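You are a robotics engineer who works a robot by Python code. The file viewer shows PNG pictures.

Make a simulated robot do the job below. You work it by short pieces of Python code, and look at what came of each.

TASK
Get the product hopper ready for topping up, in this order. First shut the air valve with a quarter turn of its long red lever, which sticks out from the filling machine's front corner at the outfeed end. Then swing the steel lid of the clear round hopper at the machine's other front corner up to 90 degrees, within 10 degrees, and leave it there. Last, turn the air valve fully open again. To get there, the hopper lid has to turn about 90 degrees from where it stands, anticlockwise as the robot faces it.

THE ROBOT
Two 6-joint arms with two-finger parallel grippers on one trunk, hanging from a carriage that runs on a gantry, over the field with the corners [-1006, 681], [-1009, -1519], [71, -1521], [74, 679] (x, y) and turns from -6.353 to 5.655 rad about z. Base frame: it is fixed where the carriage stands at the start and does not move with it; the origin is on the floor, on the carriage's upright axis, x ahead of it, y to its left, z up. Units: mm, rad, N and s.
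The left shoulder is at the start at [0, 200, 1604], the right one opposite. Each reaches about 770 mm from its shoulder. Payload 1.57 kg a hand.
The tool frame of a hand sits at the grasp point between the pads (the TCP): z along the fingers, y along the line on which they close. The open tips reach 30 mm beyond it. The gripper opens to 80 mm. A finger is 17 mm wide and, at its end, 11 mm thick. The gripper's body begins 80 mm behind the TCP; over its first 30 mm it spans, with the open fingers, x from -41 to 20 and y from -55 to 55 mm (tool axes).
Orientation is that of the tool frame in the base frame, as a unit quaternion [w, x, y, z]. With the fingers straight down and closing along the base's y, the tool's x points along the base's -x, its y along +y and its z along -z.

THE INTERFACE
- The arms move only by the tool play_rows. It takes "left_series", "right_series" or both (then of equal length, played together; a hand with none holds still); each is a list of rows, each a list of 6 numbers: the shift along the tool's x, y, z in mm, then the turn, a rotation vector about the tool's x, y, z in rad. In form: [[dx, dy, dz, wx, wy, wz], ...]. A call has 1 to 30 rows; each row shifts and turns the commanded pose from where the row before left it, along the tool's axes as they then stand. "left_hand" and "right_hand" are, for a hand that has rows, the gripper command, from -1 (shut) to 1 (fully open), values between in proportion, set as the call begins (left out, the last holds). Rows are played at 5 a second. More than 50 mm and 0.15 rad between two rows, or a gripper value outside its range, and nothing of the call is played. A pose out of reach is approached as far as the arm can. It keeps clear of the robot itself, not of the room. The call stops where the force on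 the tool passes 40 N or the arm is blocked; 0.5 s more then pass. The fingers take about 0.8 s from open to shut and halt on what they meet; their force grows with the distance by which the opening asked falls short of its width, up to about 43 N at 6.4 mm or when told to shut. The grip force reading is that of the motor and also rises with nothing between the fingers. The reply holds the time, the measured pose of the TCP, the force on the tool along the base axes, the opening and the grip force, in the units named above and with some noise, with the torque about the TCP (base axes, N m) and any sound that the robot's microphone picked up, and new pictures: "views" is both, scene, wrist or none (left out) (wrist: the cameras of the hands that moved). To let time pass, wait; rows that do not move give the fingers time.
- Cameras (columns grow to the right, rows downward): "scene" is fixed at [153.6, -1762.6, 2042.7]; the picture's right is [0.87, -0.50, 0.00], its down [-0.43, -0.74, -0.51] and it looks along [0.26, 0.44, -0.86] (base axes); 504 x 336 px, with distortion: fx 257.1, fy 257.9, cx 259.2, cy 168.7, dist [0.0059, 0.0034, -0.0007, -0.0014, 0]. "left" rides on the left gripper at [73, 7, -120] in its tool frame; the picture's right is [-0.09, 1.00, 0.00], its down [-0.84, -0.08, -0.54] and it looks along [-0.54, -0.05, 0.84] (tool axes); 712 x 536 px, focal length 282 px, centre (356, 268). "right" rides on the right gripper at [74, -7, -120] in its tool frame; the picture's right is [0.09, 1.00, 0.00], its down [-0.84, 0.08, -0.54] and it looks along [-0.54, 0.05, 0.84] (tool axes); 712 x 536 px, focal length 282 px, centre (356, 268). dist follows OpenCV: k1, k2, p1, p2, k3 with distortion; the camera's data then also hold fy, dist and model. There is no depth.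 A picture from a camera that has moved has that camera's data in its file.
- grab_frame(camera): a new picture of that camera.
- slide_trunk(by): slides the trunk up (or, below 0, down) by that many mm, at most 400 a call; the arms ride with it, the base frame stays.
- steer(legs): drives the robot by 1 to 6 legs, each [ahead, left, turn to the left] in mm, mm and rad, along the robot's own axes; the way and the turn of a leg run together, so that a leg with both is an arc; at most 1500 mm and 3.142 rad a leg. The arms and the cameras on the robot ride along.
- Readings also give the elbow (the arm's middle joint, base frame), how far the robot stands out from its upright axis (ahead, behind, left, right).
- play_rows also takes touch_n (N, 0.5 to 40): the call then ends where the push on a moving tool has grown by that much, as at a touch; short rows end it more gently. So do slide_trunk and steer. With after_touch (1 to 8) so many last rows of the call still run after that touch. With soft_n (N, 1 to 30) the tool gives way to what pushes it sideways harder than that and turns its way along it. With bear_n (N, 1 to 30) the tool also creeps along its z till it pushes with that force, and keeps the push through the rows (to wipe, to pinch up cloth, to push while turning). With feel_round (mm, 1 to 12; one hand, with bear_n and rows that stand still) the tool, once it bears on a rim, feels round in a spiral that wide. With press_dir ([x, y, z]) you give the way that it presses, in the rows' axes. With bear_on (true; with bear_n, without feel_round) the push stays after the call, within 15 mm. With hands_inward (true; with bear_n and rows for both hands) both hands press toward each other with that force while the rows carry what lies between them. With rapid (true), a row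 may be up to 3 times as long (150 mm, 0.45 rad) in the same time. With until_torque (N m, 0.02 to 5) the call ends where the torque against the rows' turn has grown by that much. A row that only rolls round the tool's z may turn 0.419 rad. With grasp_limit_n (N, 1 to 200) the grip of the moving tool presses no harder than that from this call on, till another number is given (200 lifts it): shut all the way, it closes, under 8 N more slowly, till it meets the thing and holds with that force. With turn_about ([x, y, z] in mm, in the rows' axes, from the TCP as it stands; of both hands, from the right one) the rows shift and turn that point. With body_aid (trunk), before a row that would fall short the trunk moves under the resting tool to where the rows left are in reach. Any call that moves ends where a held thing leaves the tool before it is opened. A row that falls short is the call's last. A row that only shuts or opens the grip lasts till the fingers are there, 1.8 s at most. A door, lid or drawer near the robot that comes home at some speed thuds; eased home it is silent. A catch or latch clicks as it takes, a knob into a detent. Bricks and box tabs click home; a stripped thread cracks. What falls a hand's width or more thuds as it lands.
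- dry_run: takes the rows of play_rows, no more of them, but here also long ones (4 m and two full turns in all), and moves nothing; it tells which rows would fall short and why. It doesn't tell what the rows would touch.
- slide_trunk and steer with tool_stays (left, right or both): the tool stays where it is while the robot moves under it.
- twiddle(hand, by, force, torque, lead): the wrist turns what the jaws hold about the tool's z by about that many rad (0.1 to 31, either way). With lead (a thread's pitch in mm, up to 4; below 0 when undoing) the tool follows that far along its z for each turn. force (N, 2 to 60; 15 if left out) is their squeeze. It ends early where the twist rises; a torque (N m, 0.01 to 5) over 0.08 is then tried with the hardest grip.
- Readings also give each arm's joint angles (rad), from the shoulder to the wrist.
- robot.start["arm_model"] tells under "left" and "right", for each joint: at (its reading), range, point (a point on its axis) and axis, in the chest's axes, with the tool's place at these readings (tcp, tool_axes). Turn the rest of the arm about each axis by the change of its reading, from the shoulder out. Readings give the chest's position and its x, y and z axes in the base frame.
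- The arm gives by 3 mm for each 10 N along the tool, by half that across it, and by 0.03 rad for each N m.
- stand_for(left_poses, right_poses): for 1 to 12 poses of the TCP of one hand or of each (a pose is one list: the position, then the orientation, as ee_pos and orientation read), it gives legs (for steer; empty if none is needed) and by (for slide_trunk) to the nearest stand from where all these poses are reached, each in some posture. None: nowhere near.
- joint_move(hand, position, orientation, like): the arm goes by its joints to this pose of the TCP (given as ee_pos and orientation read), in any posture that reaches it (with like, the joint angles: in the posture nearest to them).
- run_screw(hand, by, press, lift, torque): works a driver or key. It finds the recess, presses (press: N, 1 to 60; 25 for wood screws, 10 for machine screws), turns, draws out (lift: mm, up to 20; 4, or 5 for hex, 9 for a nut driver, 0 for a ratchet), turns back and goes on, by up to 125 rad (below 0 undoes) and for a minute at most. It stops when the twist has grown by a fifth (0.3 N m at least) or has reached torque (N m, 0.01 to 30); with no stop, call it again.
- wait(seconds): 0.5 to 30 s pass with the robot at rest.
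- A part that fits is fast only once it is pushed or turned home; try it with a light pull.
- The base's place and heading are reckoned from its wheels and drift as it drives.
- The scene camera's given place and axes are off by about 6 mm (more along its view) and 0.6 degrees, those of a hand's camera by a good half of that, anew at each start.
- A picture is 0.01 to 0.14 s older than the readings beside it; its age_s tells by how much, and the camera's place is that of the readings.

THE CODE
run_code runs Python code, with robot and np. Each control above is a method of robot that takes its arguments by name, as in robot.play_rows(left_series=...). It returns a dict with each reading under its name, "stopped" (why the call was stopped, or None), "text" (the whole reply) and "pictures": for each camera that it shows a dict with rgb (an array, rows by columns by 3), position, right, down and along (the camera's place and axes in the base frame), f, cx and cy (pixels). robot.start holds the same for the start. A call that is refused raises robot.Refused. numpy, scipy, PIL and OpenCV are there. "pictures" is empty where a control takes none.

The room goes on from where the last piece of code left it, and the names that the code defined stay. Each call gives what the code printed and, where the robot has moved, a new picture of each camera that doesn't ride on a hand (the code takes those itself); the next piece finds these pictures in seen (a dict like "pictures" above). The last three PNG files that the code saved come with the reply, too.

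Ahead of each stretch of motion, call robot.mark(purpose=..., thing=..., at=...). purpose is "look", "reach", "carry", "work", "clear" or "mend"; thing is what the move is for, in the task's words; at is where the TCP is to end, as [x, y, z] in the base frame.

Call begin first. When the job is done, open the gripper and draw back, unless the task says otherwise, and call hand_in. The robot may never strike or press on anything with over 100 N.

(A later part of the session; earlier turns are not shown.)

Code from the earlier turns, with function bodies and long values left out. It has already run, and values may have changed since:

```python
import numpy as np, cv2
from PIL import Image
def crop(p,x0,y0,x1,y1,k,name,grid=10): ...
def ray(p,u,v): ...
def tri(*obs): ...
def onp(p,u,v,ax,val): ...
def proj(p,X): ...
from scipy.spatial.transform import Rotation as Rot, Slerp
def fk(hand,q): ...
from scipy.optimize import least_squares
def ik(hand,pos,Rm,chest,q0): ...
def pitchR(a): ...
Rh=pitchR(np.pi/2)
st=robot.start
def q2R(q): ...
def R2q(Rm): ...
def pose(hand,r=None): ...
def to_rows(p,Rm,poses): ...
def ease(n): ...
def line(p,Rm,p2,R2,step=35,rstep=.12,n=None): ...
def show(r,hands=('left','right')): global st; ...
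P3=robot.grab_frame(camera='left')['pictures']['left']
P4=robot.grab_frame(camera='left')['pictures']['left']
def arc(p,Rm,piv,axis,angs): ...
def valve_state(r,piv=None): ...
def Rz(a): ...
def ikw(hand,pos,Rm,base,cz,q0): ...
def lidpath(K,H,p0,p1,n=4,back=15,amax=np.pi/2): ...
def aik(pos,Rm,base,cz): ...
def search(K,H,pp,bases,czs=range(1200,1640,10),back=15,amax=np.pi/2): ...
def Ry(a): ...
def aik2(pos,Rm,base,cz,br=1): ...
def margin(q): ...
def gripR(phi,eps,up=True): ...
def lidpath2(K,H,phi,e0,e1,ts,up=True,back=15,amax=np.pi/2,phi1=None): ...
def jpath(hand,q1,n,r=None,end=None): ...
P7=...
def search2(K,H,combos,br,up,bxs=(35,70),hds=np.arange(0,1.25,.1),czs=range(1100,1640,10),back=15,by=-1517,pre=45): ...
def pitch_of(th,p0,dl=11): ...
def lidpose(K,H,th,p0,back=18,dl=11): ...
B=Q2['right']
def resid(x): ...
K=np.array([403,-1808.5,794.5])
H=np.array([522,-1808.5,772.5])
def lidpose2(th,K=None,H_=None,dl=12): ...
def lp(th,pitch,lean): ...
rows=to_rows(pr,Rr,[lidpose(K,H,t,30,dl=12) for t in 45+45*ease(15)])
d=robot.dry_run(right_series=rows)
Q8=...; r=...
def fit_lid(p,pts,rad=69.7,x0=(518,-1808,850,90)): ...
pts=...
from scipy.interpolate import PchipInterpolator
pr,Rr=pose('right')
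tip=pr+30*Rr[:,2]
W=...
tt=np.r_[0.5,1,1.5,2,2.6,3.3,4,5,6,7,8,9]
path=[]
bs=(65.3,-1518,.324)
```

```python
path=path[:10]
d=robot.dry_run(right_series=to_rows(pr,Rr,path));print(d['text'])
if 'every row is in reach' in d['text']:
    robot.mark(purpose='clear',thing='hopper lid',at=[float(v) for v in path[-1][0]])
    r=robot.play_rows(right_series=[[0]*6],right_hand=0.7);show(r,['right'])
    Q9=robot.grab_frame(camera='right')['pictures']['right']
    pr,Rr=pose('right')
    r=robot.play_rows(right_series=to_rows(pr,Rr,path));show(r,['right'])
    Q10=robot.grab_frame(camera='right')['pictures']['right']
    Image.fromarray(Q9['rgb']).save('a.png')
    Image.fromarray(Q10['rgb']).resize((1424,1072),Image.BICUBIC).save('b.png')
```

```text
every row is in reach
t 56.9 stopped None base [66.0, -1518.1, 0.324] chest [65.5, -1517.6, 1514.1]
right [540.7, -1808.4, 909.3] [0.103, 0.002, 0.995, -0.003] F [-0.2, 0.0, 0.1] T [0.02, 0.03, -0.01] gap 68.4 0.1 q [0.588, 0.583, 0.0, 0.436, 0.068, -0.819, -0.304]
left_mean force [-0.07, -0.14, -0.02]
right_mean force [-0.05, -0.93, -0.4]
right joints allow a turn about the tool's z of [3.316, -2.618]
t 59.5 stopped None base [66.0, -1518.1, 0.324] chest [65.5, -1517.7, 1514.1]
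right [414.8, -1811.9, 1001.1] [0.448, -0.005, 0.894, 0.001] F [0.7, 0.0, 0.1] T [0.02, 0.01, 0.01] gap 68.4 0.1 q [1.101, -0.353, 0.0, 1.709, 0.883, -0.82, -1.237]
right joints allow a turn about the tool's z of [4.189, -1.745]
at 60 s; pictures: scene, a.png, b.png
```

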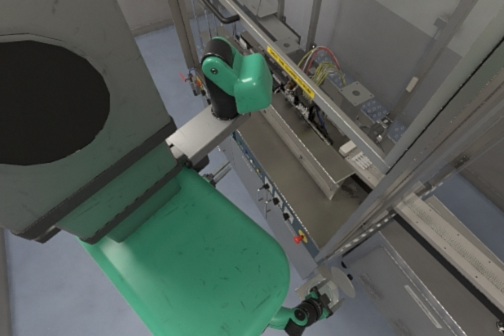

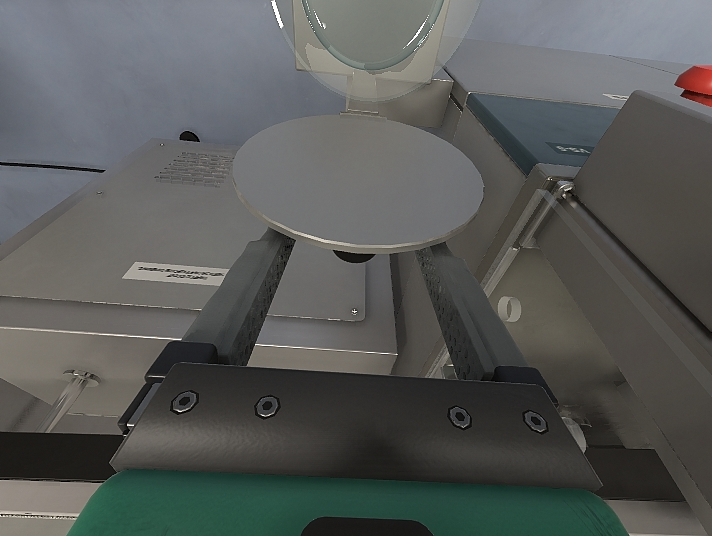

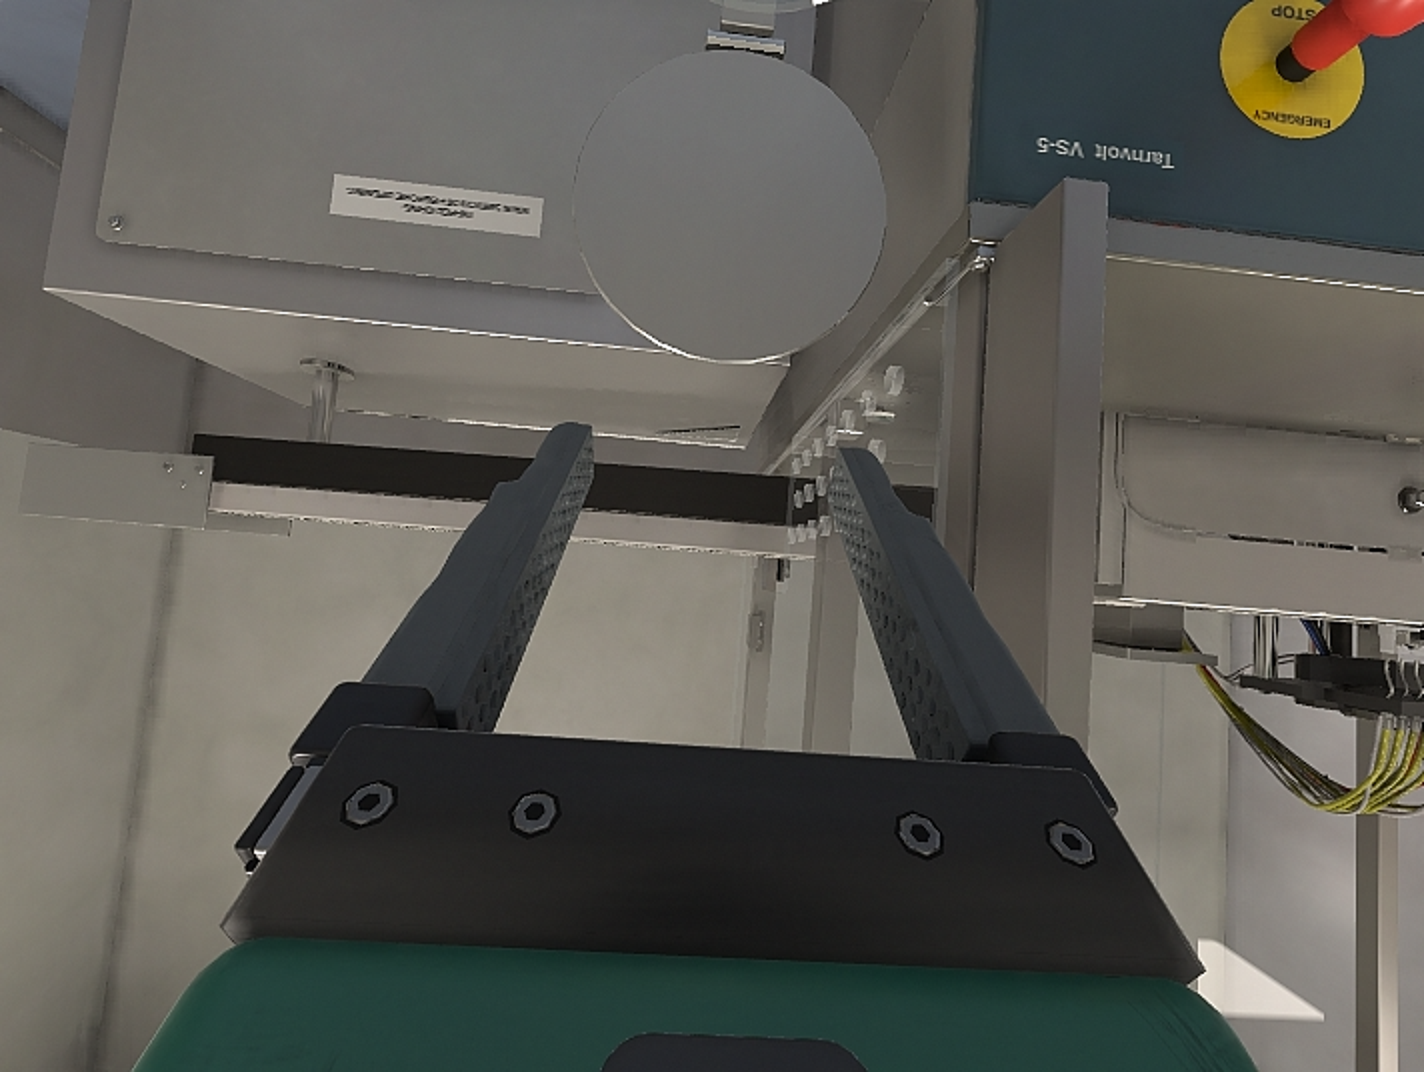

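```python
pts10=[((u-.5)/2,(v-.5)/2) for u,v in [(572,195),(590,130),(640,75),(700,52),(780,60),(840,100),(875,155),(886,220),(865,290),(815,337),(725,360),(650,335),(600,287)]]
pts8=[((u-.5)/2,(v-.5)/2) for u,v in pts]
print(fit_lid(Q10,pts10))
print('top',tri((Q8,358,245.5),(Q10,358,179.5)),'bottom',tri((Q8,364,117.5),(Q10,372,25.5)))
print('rail',tri((Q8,637.5,93),(Q10,533,89.5)),tri((B,712-263,536-407.5),(Q10,533,89.5)))
bx,by,hd=st['robot x, y, heading'];bt=(-5,-347,0);dth=bt[2]-hd
al=Rz(-(hd+dth/2))[:2,:2]@np.array([bt[0]-bx,bt[1]-by])/np.sinc(dth/2/np.pi);print(al)
pr,Rr=pose('right');pl,Rl=pose('left')
loc=[Rz(-hd)@(x-[bx,by,0]) for x in (pr+Rr@[-8,46,30],pl+Rl@[-8,0,30])]
for t in np.linspace(0,1,11):
    c=np.array([bx,by])+Rz(hd+dth*t/2)[:2,:2]@al*t*np.sinc(dth*t/2/np.pi)
    print(c.round(),[(c+(Rz(hd+dth*t)@l)[:2]).round() for l in loc])
```

```text
(array([  514.7, -1810. ,   849.3,    92.2]), array([ 0.3, -0.2, -0.1,  0.1,  0.3, -0.1, -0.3,  0. ,  0.5, -0.3,  0.2, -0.2, -0.1]))
top (array([  521. , -1810.5,   917.8]), [0.5, 0.5]) bottom (array([  511.4, -1809.5,   780.2]), [0.6, 0.6])
rail (array([  465.8, -1689.2,   859.4]), [1.3, 1.3]) (array([  465.2, -1690.9,   858.8]), [0.4, 0.4])
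[ 119.34039741 1172.33924801]
[   66. -1518.] [array([  443., -1766.]), array([  334., -1144.])]
[   42. -1403.] [array([  411., -1662.]), array([  321., -1038.])]
[   21. -1287.] [array([  382., -1558.]), array([ 313., -931.])]
[    5. -1170.] [array([  356., -1453.]), array([ 307., -824.])]
[   -8. -1053.] [array([  334., -1347.]), array([ 306., -717.])]
[ -17. -935.] [array([  315., -1241.]), array([ 307., -610.])]
[ -22. -818.] [array([  300., -1133.]), array([ 313., -502.])]
[ -24. -700.] [array([  288., -1026.]), array([ 321., -396.])]
[ -21. -582.] [array([ 280., -918.]), array([ 333., -289.])]
[ -15. -464.] [array([ 275., -810.]), array([ 349., -183.])]
[  -5. -347.] [array([ 274., -702.]), array([368., -78.])]
at 60 s; pictures: none, as the robot has not moved
```

```python
robot.mark(purpose='reach',thing='red lever of the air valve',at=[437,-85,720])
r=robot.steer(legs=[[float(al[0]),float(al[1]),float(dth)]]);show(r)
V1=robot.grab_frame(camera='left')['pictures']['left']
if r['stopped'] is None and r['left_ee_pos'][0]<365:
    r=robot.slide_trunk(by=float(719.6-r['left_ee_pos'][2]));show(r)
V2=robot.grab_frame(camera='left')['pictures']['left']
Image.fromarray(V2['rgb']).save('a.png')
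crop(V2,290,40,510,250,5,'b.png');crop(P7,290,40,510,250,5,'c.png')
```

```text
t 65.6 stopped None base [-4.8, -347.2, 0.005] chest [-6.2, -343.6, 1514.8]
left [334.5, -82.2, 1031.1] [-0.499, 0.502, -0.497, 0.502] F [0.3, -0.5, 0.1] T [0.0, 0.0, 0.01] gap 47.1 0.0 q [0.494, -0.178, 0.0, 1.026, -0.688, 0.853, 2.073]
right [234.1, -731.5, 1000.5] [0.442, 0.138, 0.883, -0.071] F [0.7, -0.1, 0.2] T [0.03, 0.0, 0.02] gap 68.4 0.1 q [1.103, -0.354, 0.0, 1.709, 0.883, -0.82, -1.237]
t 69.9 stopped None base [-4.8, -347.0, 0.005] chest [-5.6, -344.1, 1203.1]
left [335.4, -79.2, 719.5] [-0.498, 0.502, -0.498, 0.502] F [0.0, -0.1, 0.3] T [0.02, 0.02, -0.01] gap 47.1 0.1 q [0.494, -0.182, 0.0, 1.031, -0.689, 0.85, 2.077]
right [233.9, -731.8, 690.9] [0.441, 0.138, 0.884, -0.071] F [0.1, 1.1, 0.5] T [0.03, 0.02, 0.01] gap 68.4 0.1 q [1.103, -0.356, 0.0, 1.714, 0.88, -0.824, -1.232]
at 70 s; pictures: scene, a.png, b.png, c.png
```

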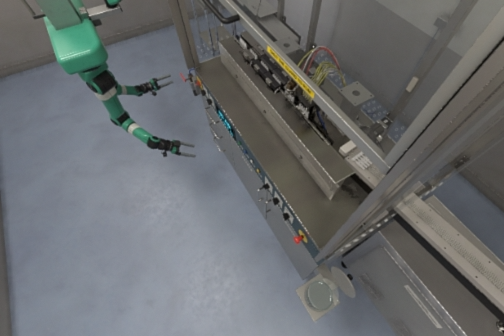

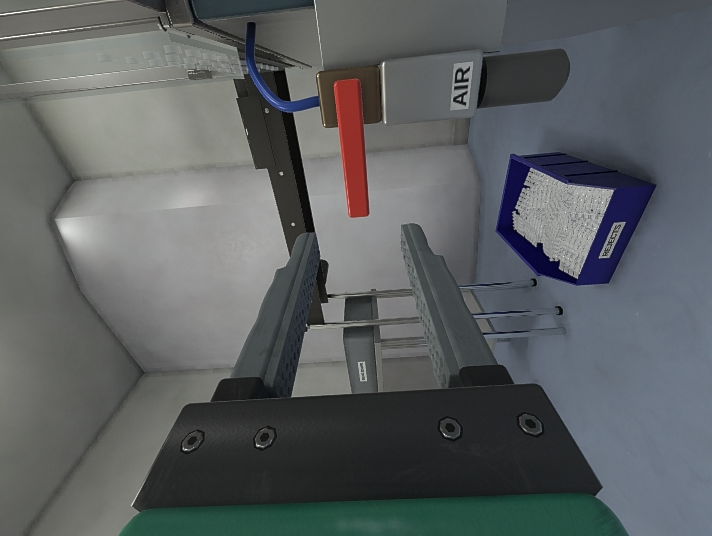

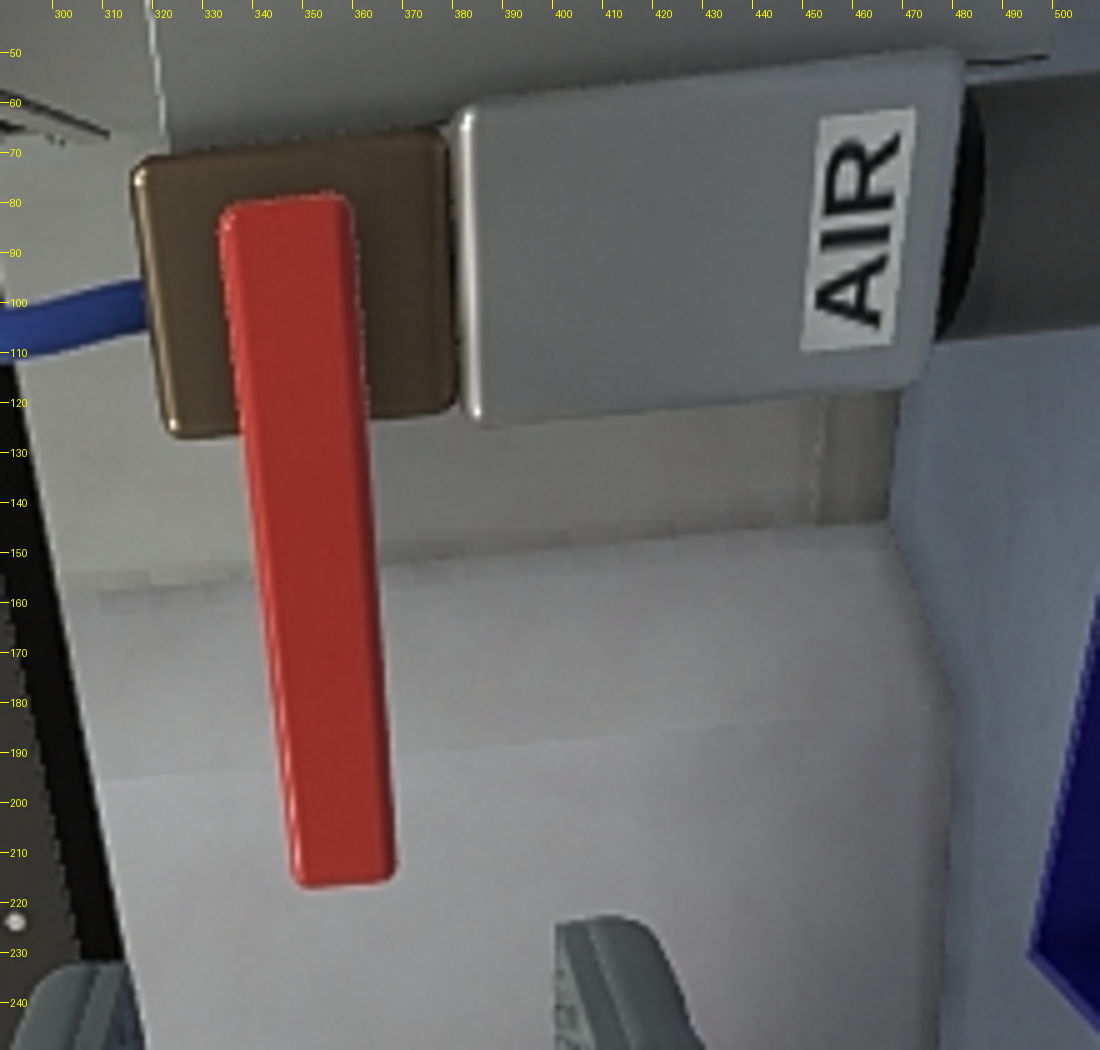

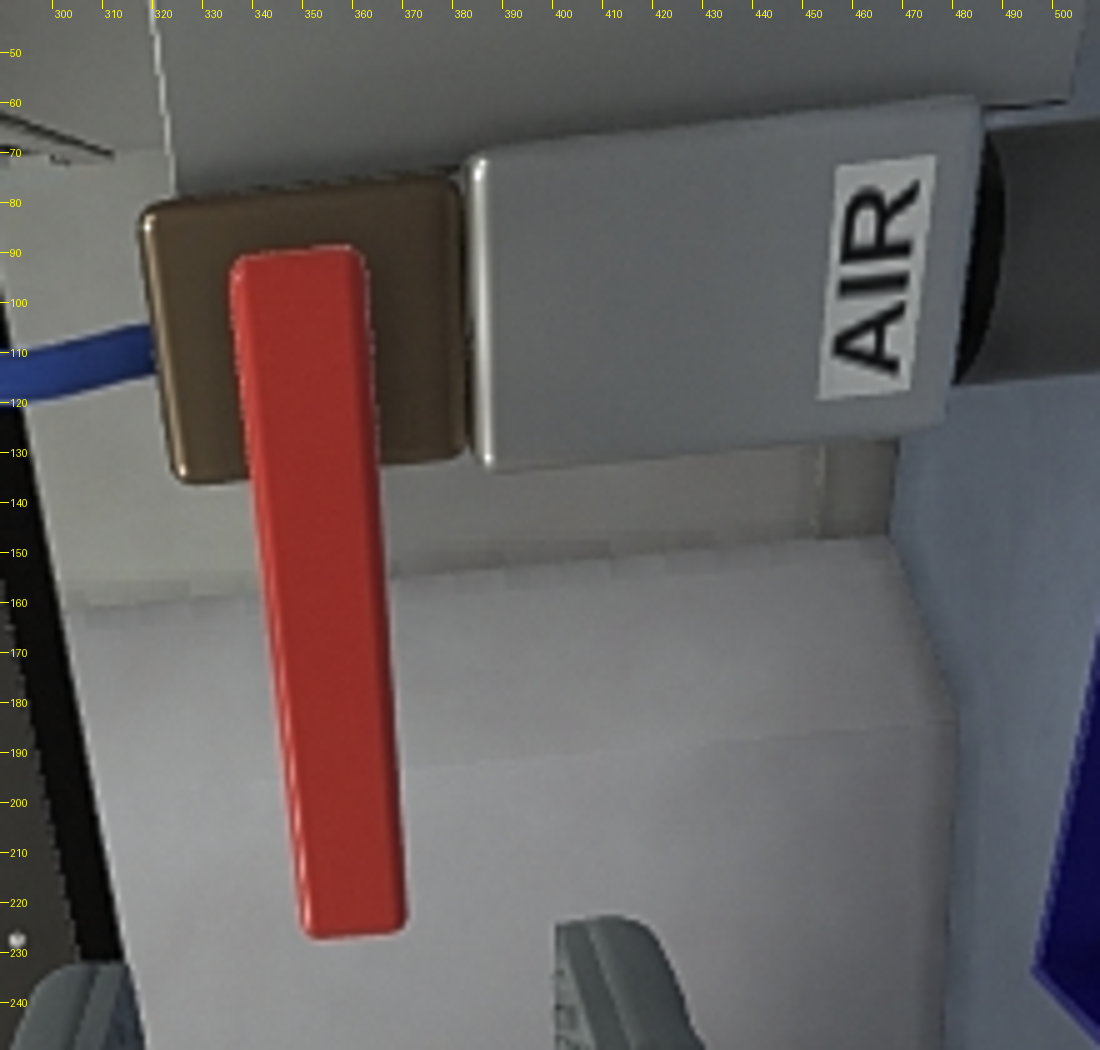

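```python
old=[((349,89.5),441),((360.7,226.7),441),((456.5,72.5),474),((476.5,70.5),474),((453.3,119.3),474),((471.3,117.7),474),((319,84),480),((326,134),480)]
new=[(346.7,79),(358.5,216.5),(453.3,62.7),(472.7,61),(449.8,109.7),(467.7,108.3),(317.5,75),(324,125)]
X=[onp(P7,*uv,0,x) for uv,x in old]
f=least_squares(lambda d:np.concatenate([proj(V2,x+d)-n_ for x,n_ in zip(X,new)]),np.zeros(3));dr=f.x;print(dr,f.fun.round(1))
PIV2=np.array([437,-148.5,720.3])+dr
Rs=Rot.from_rotvec([-np.pi/2,0,0]).as_matrix()@Rh
tg=PIV2+[0,64,0]
if np.linalg.norm(dr)<12:
    robot.mark(purpose='reach',thing='red lever of the air valve',at=[float(v) for v in tg])
    p,Rm=pose('left')
    r=robot.play_rows(left_series=to_rows(p,Rm,line(p,Rm,tg,Rs,step=25)));show(r,['left'])
    if r['stopped'] is None:
        r=robot.play_rows(left_series=[[0]*6],left_hand=-1,grasp_limit_n=200,views='wrist');show(r,['left']);valve_state(r,PIV2)
        Image.fromarray(r['pictures']['left']['rgb']).save('b.png')
```

```text
[ 0.21700711  1.15912117 -1.14036763] [ 0.1 -0.1  0.2  0.2 -0.4  0.4  0.   0.   0.2  0.3 -0.1  0.1 -0.3 -0.6  0.2 -0.2]
t 71.6 stopped None base [-4.8, -347.0, 0.005] chest [-5.8, -344.2, 1203.2]
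left [437.6, -83.0, 717.0] [-0.5, 0.502, -0.499, 0.5] F [-0.3, -1.0, 0.0] T [0.01, 0.0, 0.02] gap 47.1 0.0 q [0.264, 0.19, 0.0, 0.567, -0.36, 0.845, 1.819]
left joints allow a turn about the tool's z of [4.712, -1.222]
t 72.3 stopped None base [-4.8, -347.0, 0.005] chest [-5.7, -344.1, 1203.4]
left [436.8, -85.2, 720.2] [0.501, -0.5, 0.498, -0.501] F [-2.6, -1.4, 7.3] T [0.06, 0.01, -0.14] gap 17.7 42.4 q [0.26, 0.183, 0.0, 0.586, -0.36, 0.838, 1.819]
left_mean force [-0.92, -0.49, 2.61]
right_mean force [0.15, -0.07, 0.11]
left joints allow a turn about the tool's z of [4.712, -1.222]
angle by pos -89.0 by roll -90.1 radius 62.1 M pivot [0.52 0.01 0.02]
at 72 s; pictures: scene, b.png
```

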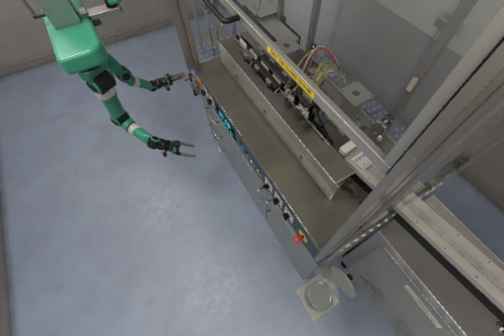

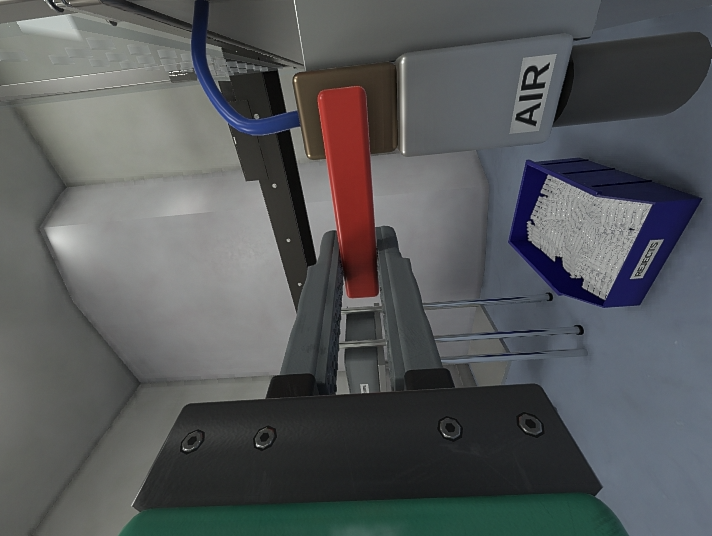

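```python
p,Rm=pose('left');PIV2=np.array([437,p[1]-64,720.4])
robot.mark(purpose='work',thing='red lever of the air valve',at=[437,float(PIV2[1]),784.5])
r=robot.play_rows(left_series=to_rows(p,Rm,arc(p,Rm,PIV2,[1,0,0],1.45*ease(15))));show(r,['left']);valve_state(r,PIV2)
if r['stopped'] is None and np.linalg.norm(r['left_wrist_force'])<15:
    p,Rm=pose('left')
    r=robot.play_rows(left_series=to_rows(p,Rm,arc(p,Rm,PIV2,[1,0,0],np.arange(1,10)*.028)),touch_n=8);show(r,['left']);valve_state(r,PIV2)
V3=robot.grab_frame(camera='left')['pictures']['left']
Image.fromarray(V3['rgb']).save('b.png')
def lever_angle(p):
    a=p['rgb'].astype(int);m=((a[...,0]>a[...,1]*1.8)&(a[...,0]>70)).astype(np.uint8)
    n,lab,stt,cen=cv2.connectedComponentsWithStats(m);i=min((j for j in range(1,n) if stt[j,4]>1000),key=lambda j:abs(cen[j,0]-355))
    vs=np.arange(stt[i,1]+15,min(stt[i,1]+stt[i,3]-15,225));X=np.array([onp(p,np.nonzero(lab[v]==i)[0].mean(),v,0,441) for v in vs])
    d=np.linalg.svd(X-X.mean(0))[2][0];d*=np.sign(d@(X[-1]-X[0]));return round(float(np.degrees(np.arctan2(d[1],d[2]))),1)
print('start',lever_angle(P3),lever_angle(P4),'shut',lever_angle(P7),lever_angle(V2),'now',lever_angle(V3))
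```

```text
t 75.9 stopped None base [-4.8, -347.0, 0.005] chest [-5.4, -344.1, 1203.3]
left [437.3, -139.6, 783.8] [0.708, -0.047, 0.703, -0.049] F [-0.1, 1.3, 5.3] T [-0.33, -0.16, 0.43] gap 17.5 42.8 q [0.017, -0.072, 0.0, 1.272, -0.068, 0.377, 0.201]
left joints allow a turn about the tool's z of [3.142, -2.793]
angle by pos -8.6 by roll -7.8 radius 64.1 M pivot [-0.36 -0.17  0.43]
t 78.0 stopped stopped in row 8 (left hand): the force on the tool changed by as much as was asked; the commanded pose now lies on the row's line, as far along as the tool got base [-4.8, -347.0, 0.005] chest [-6.1, -342.9, 1204.4]
left [436.7, -148.6, 785.1] [0.709, 0.003, 0.705, 0.004] F [0.9, 8.1, -0.8] T [-0.14, 0.05, -0.32] gap 17.3 42.8 q [-0.031, -0.072, 0.0, 1.279, 0.073, 0.37, -0.077]
left joints allow a turn about the tool's z of [2.967, -3.142]
stopped in row 8 (left hand) the force on the tool changed by as much as was asked; the commanded pose now lies on the row's line, as far along as the tool got
angle by pos -0.5 by roll 0.6 radius 64.7 M pivot [-0.66  0.11 -0.32]
start 0.5 0.4 shut 90.7 90.8 now 0.5
at 78 s; pictures: scene, b.png
```

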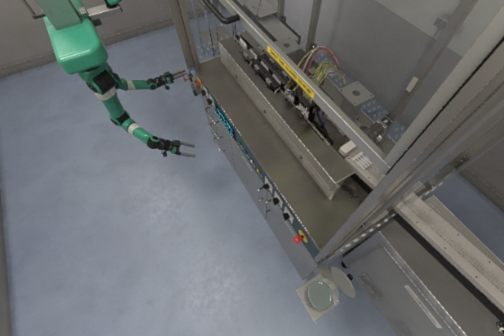

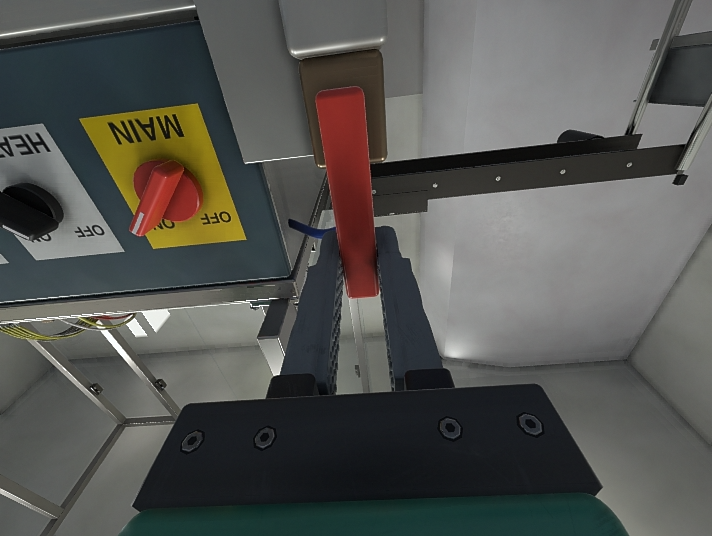

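```python
robot.mark(purpose='clear',thing='red lever of the air valve',at=[320,-148.6,775])
r=robot.play_rows(left_series=[[0]*6],left_hand=1);show(r,['left'])
p,Rm=pose('left')
r=robot.play_rows(left_series=to_rows(p,Rm,line(p,Rm,[320,p[1],775],Rh,step=30)));show(r)
V4=robot.grab_frame(camera='left')['pictures']['left'];print('lever',lever_angle(V4))
S2=robot.grab_frame(camera='scene')['pictures']['scene']
Image.fromarray(V4['rgb']).save('a.png')
Image.fromarray(S2['rgb']).resize((1512,1008),Image.BICUBIC).save('b.png')
crop(S2,285,245,370,330,10,'c.png')
off=np.array([317.3,297.7])-proj(S2,[401,-1808.5,793])
for th in (80,90,100): print(th,proj(S2,np.array([518,-1808.5,771])+Ry(np.radians(th))@[-117,0,22])+off)
```

```text
t 79.8 stopped None base [-4.8, -347.0, 0.005] chest [-7.0, -343.9, 1202.3]
left [436.3, -149.8, 784.6] [0.709, 0.003, 0.705, 0.001] F [0.3, 0.2, 0.5] T [0.02, 0.02, 0.02] gap 79.8 0.1 q [-0.028, -0.072, 0.0, 1.279, 0.058, 0.368, -0.059]
left_mean force [0.05, 0.89, -0.19]
right_mean force [-0.19, -0.33, -0.14]
left joints allow a turn about the tool's z of [2.967, -3.142]
t 81.5 stopped None base [-4.8, -347.0, 0.005] chest [-7.0, -343.9, 1202.3]
left [320.7, -151.4, 774.1] [0.708, 0.005, 0.706, 0.004] F [-0.3, -0.4, -0.6] T [0.01, -0.01, 0.0] gap 79.8 0.1 q [-0.068, -0.412, 0.0, 1.503, 0.133, 0.483, -0.129]
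right [234.5, -731.5, 690.3] [0.442, 0.137, 0.884, -0.07] F [-0.2, -0.3, 0.2] T [-0.01, 0.03, 0.01] gap 68.4 0.0 q [1.103, -0.354, 0.0, 1.709, 0.883, -0.822, -1.237]
left joints allow a turn about the tool's z of [2.793, -3.142]
lever 0.5
80 [344.76327943 279.81985281]
90 [348.51247804 277.18544608]
100 [351.83654025 274.80091994]
at 81 s; pictures: scene, a.png, b.png, c.png
```

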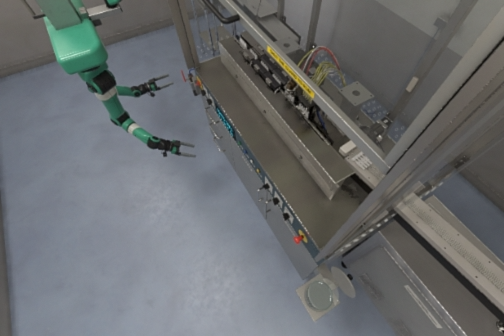

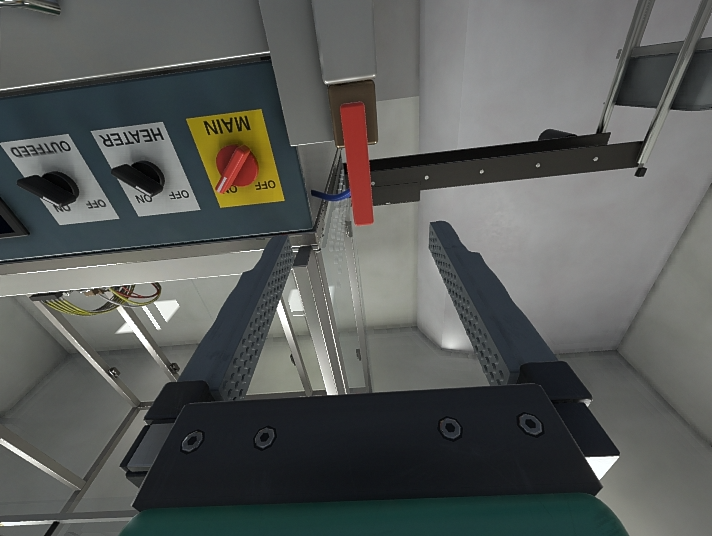

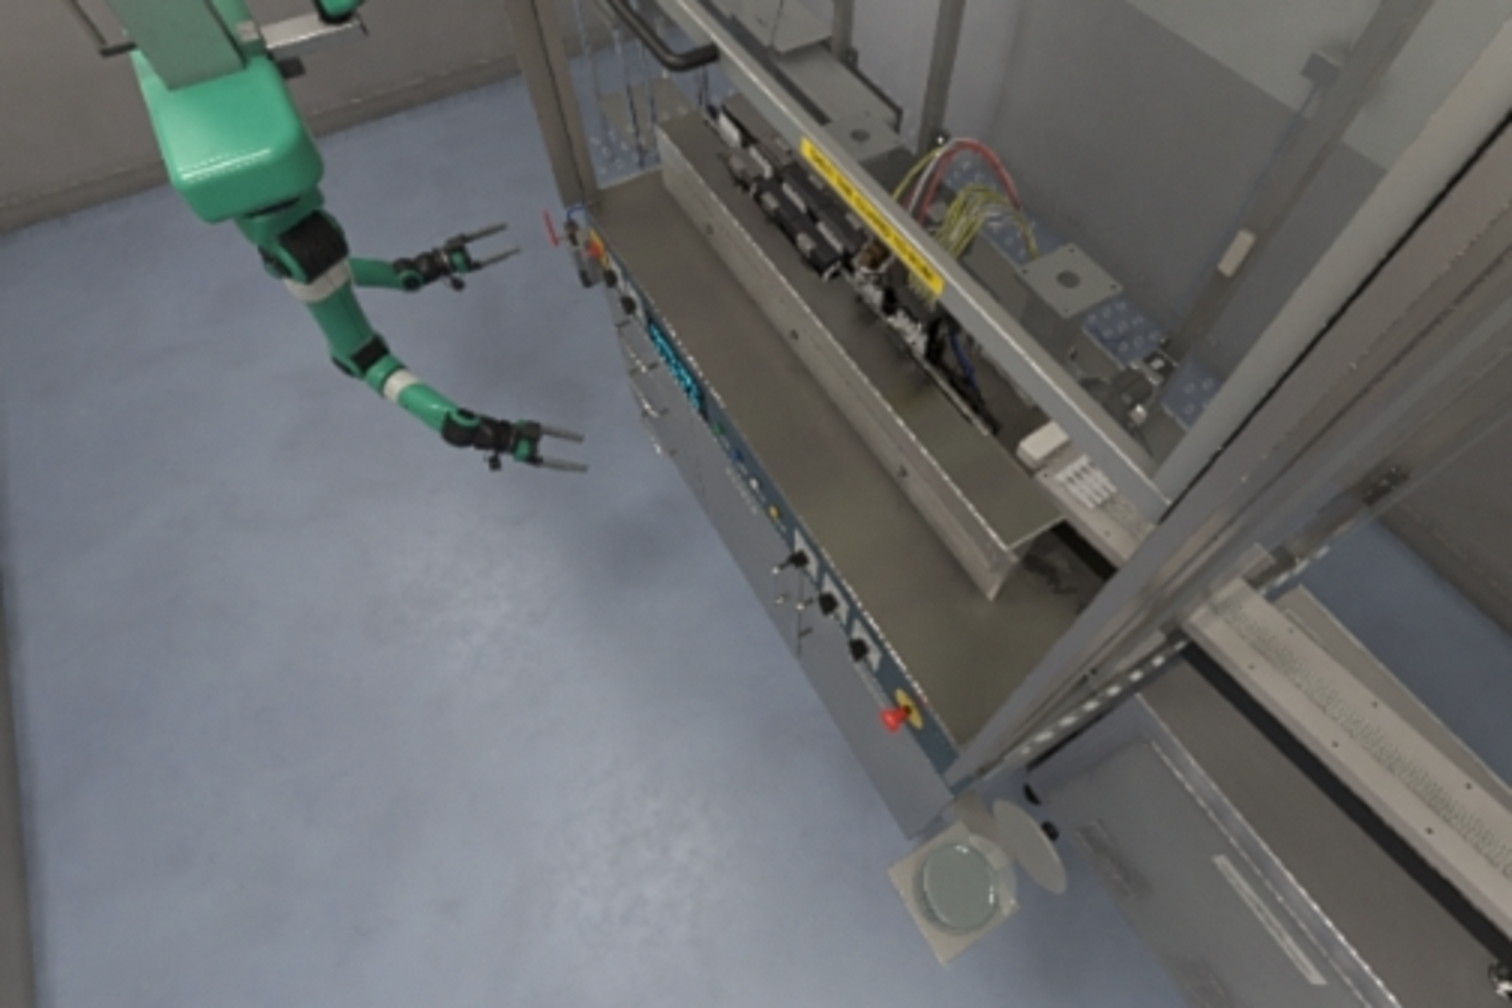

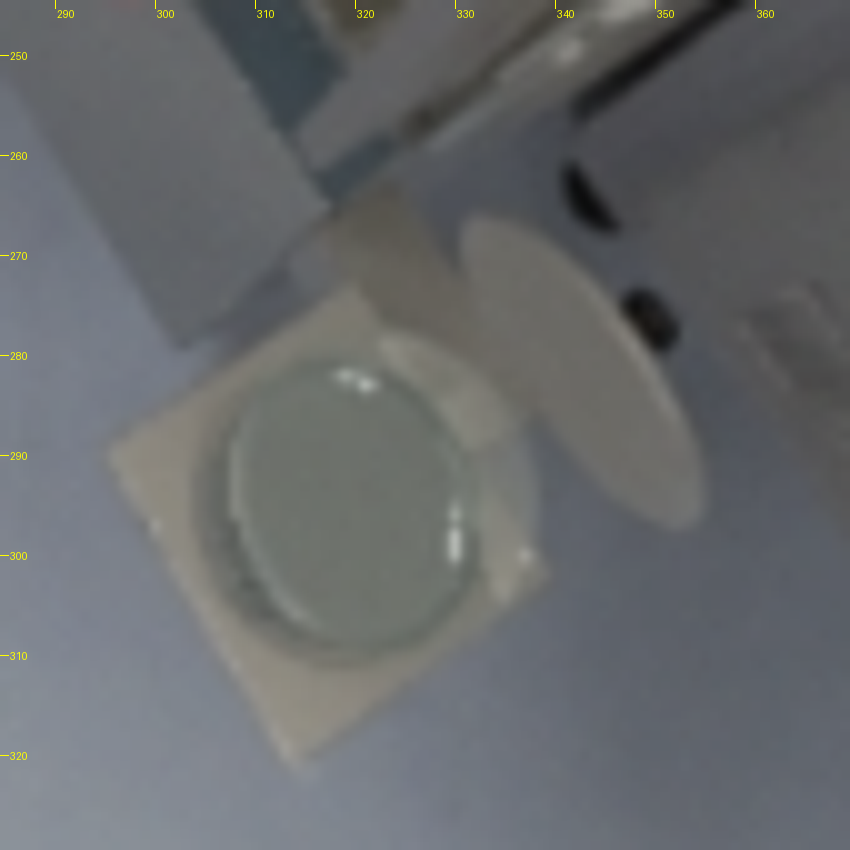

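Request:
hand_in()

```text
Handed in.
```

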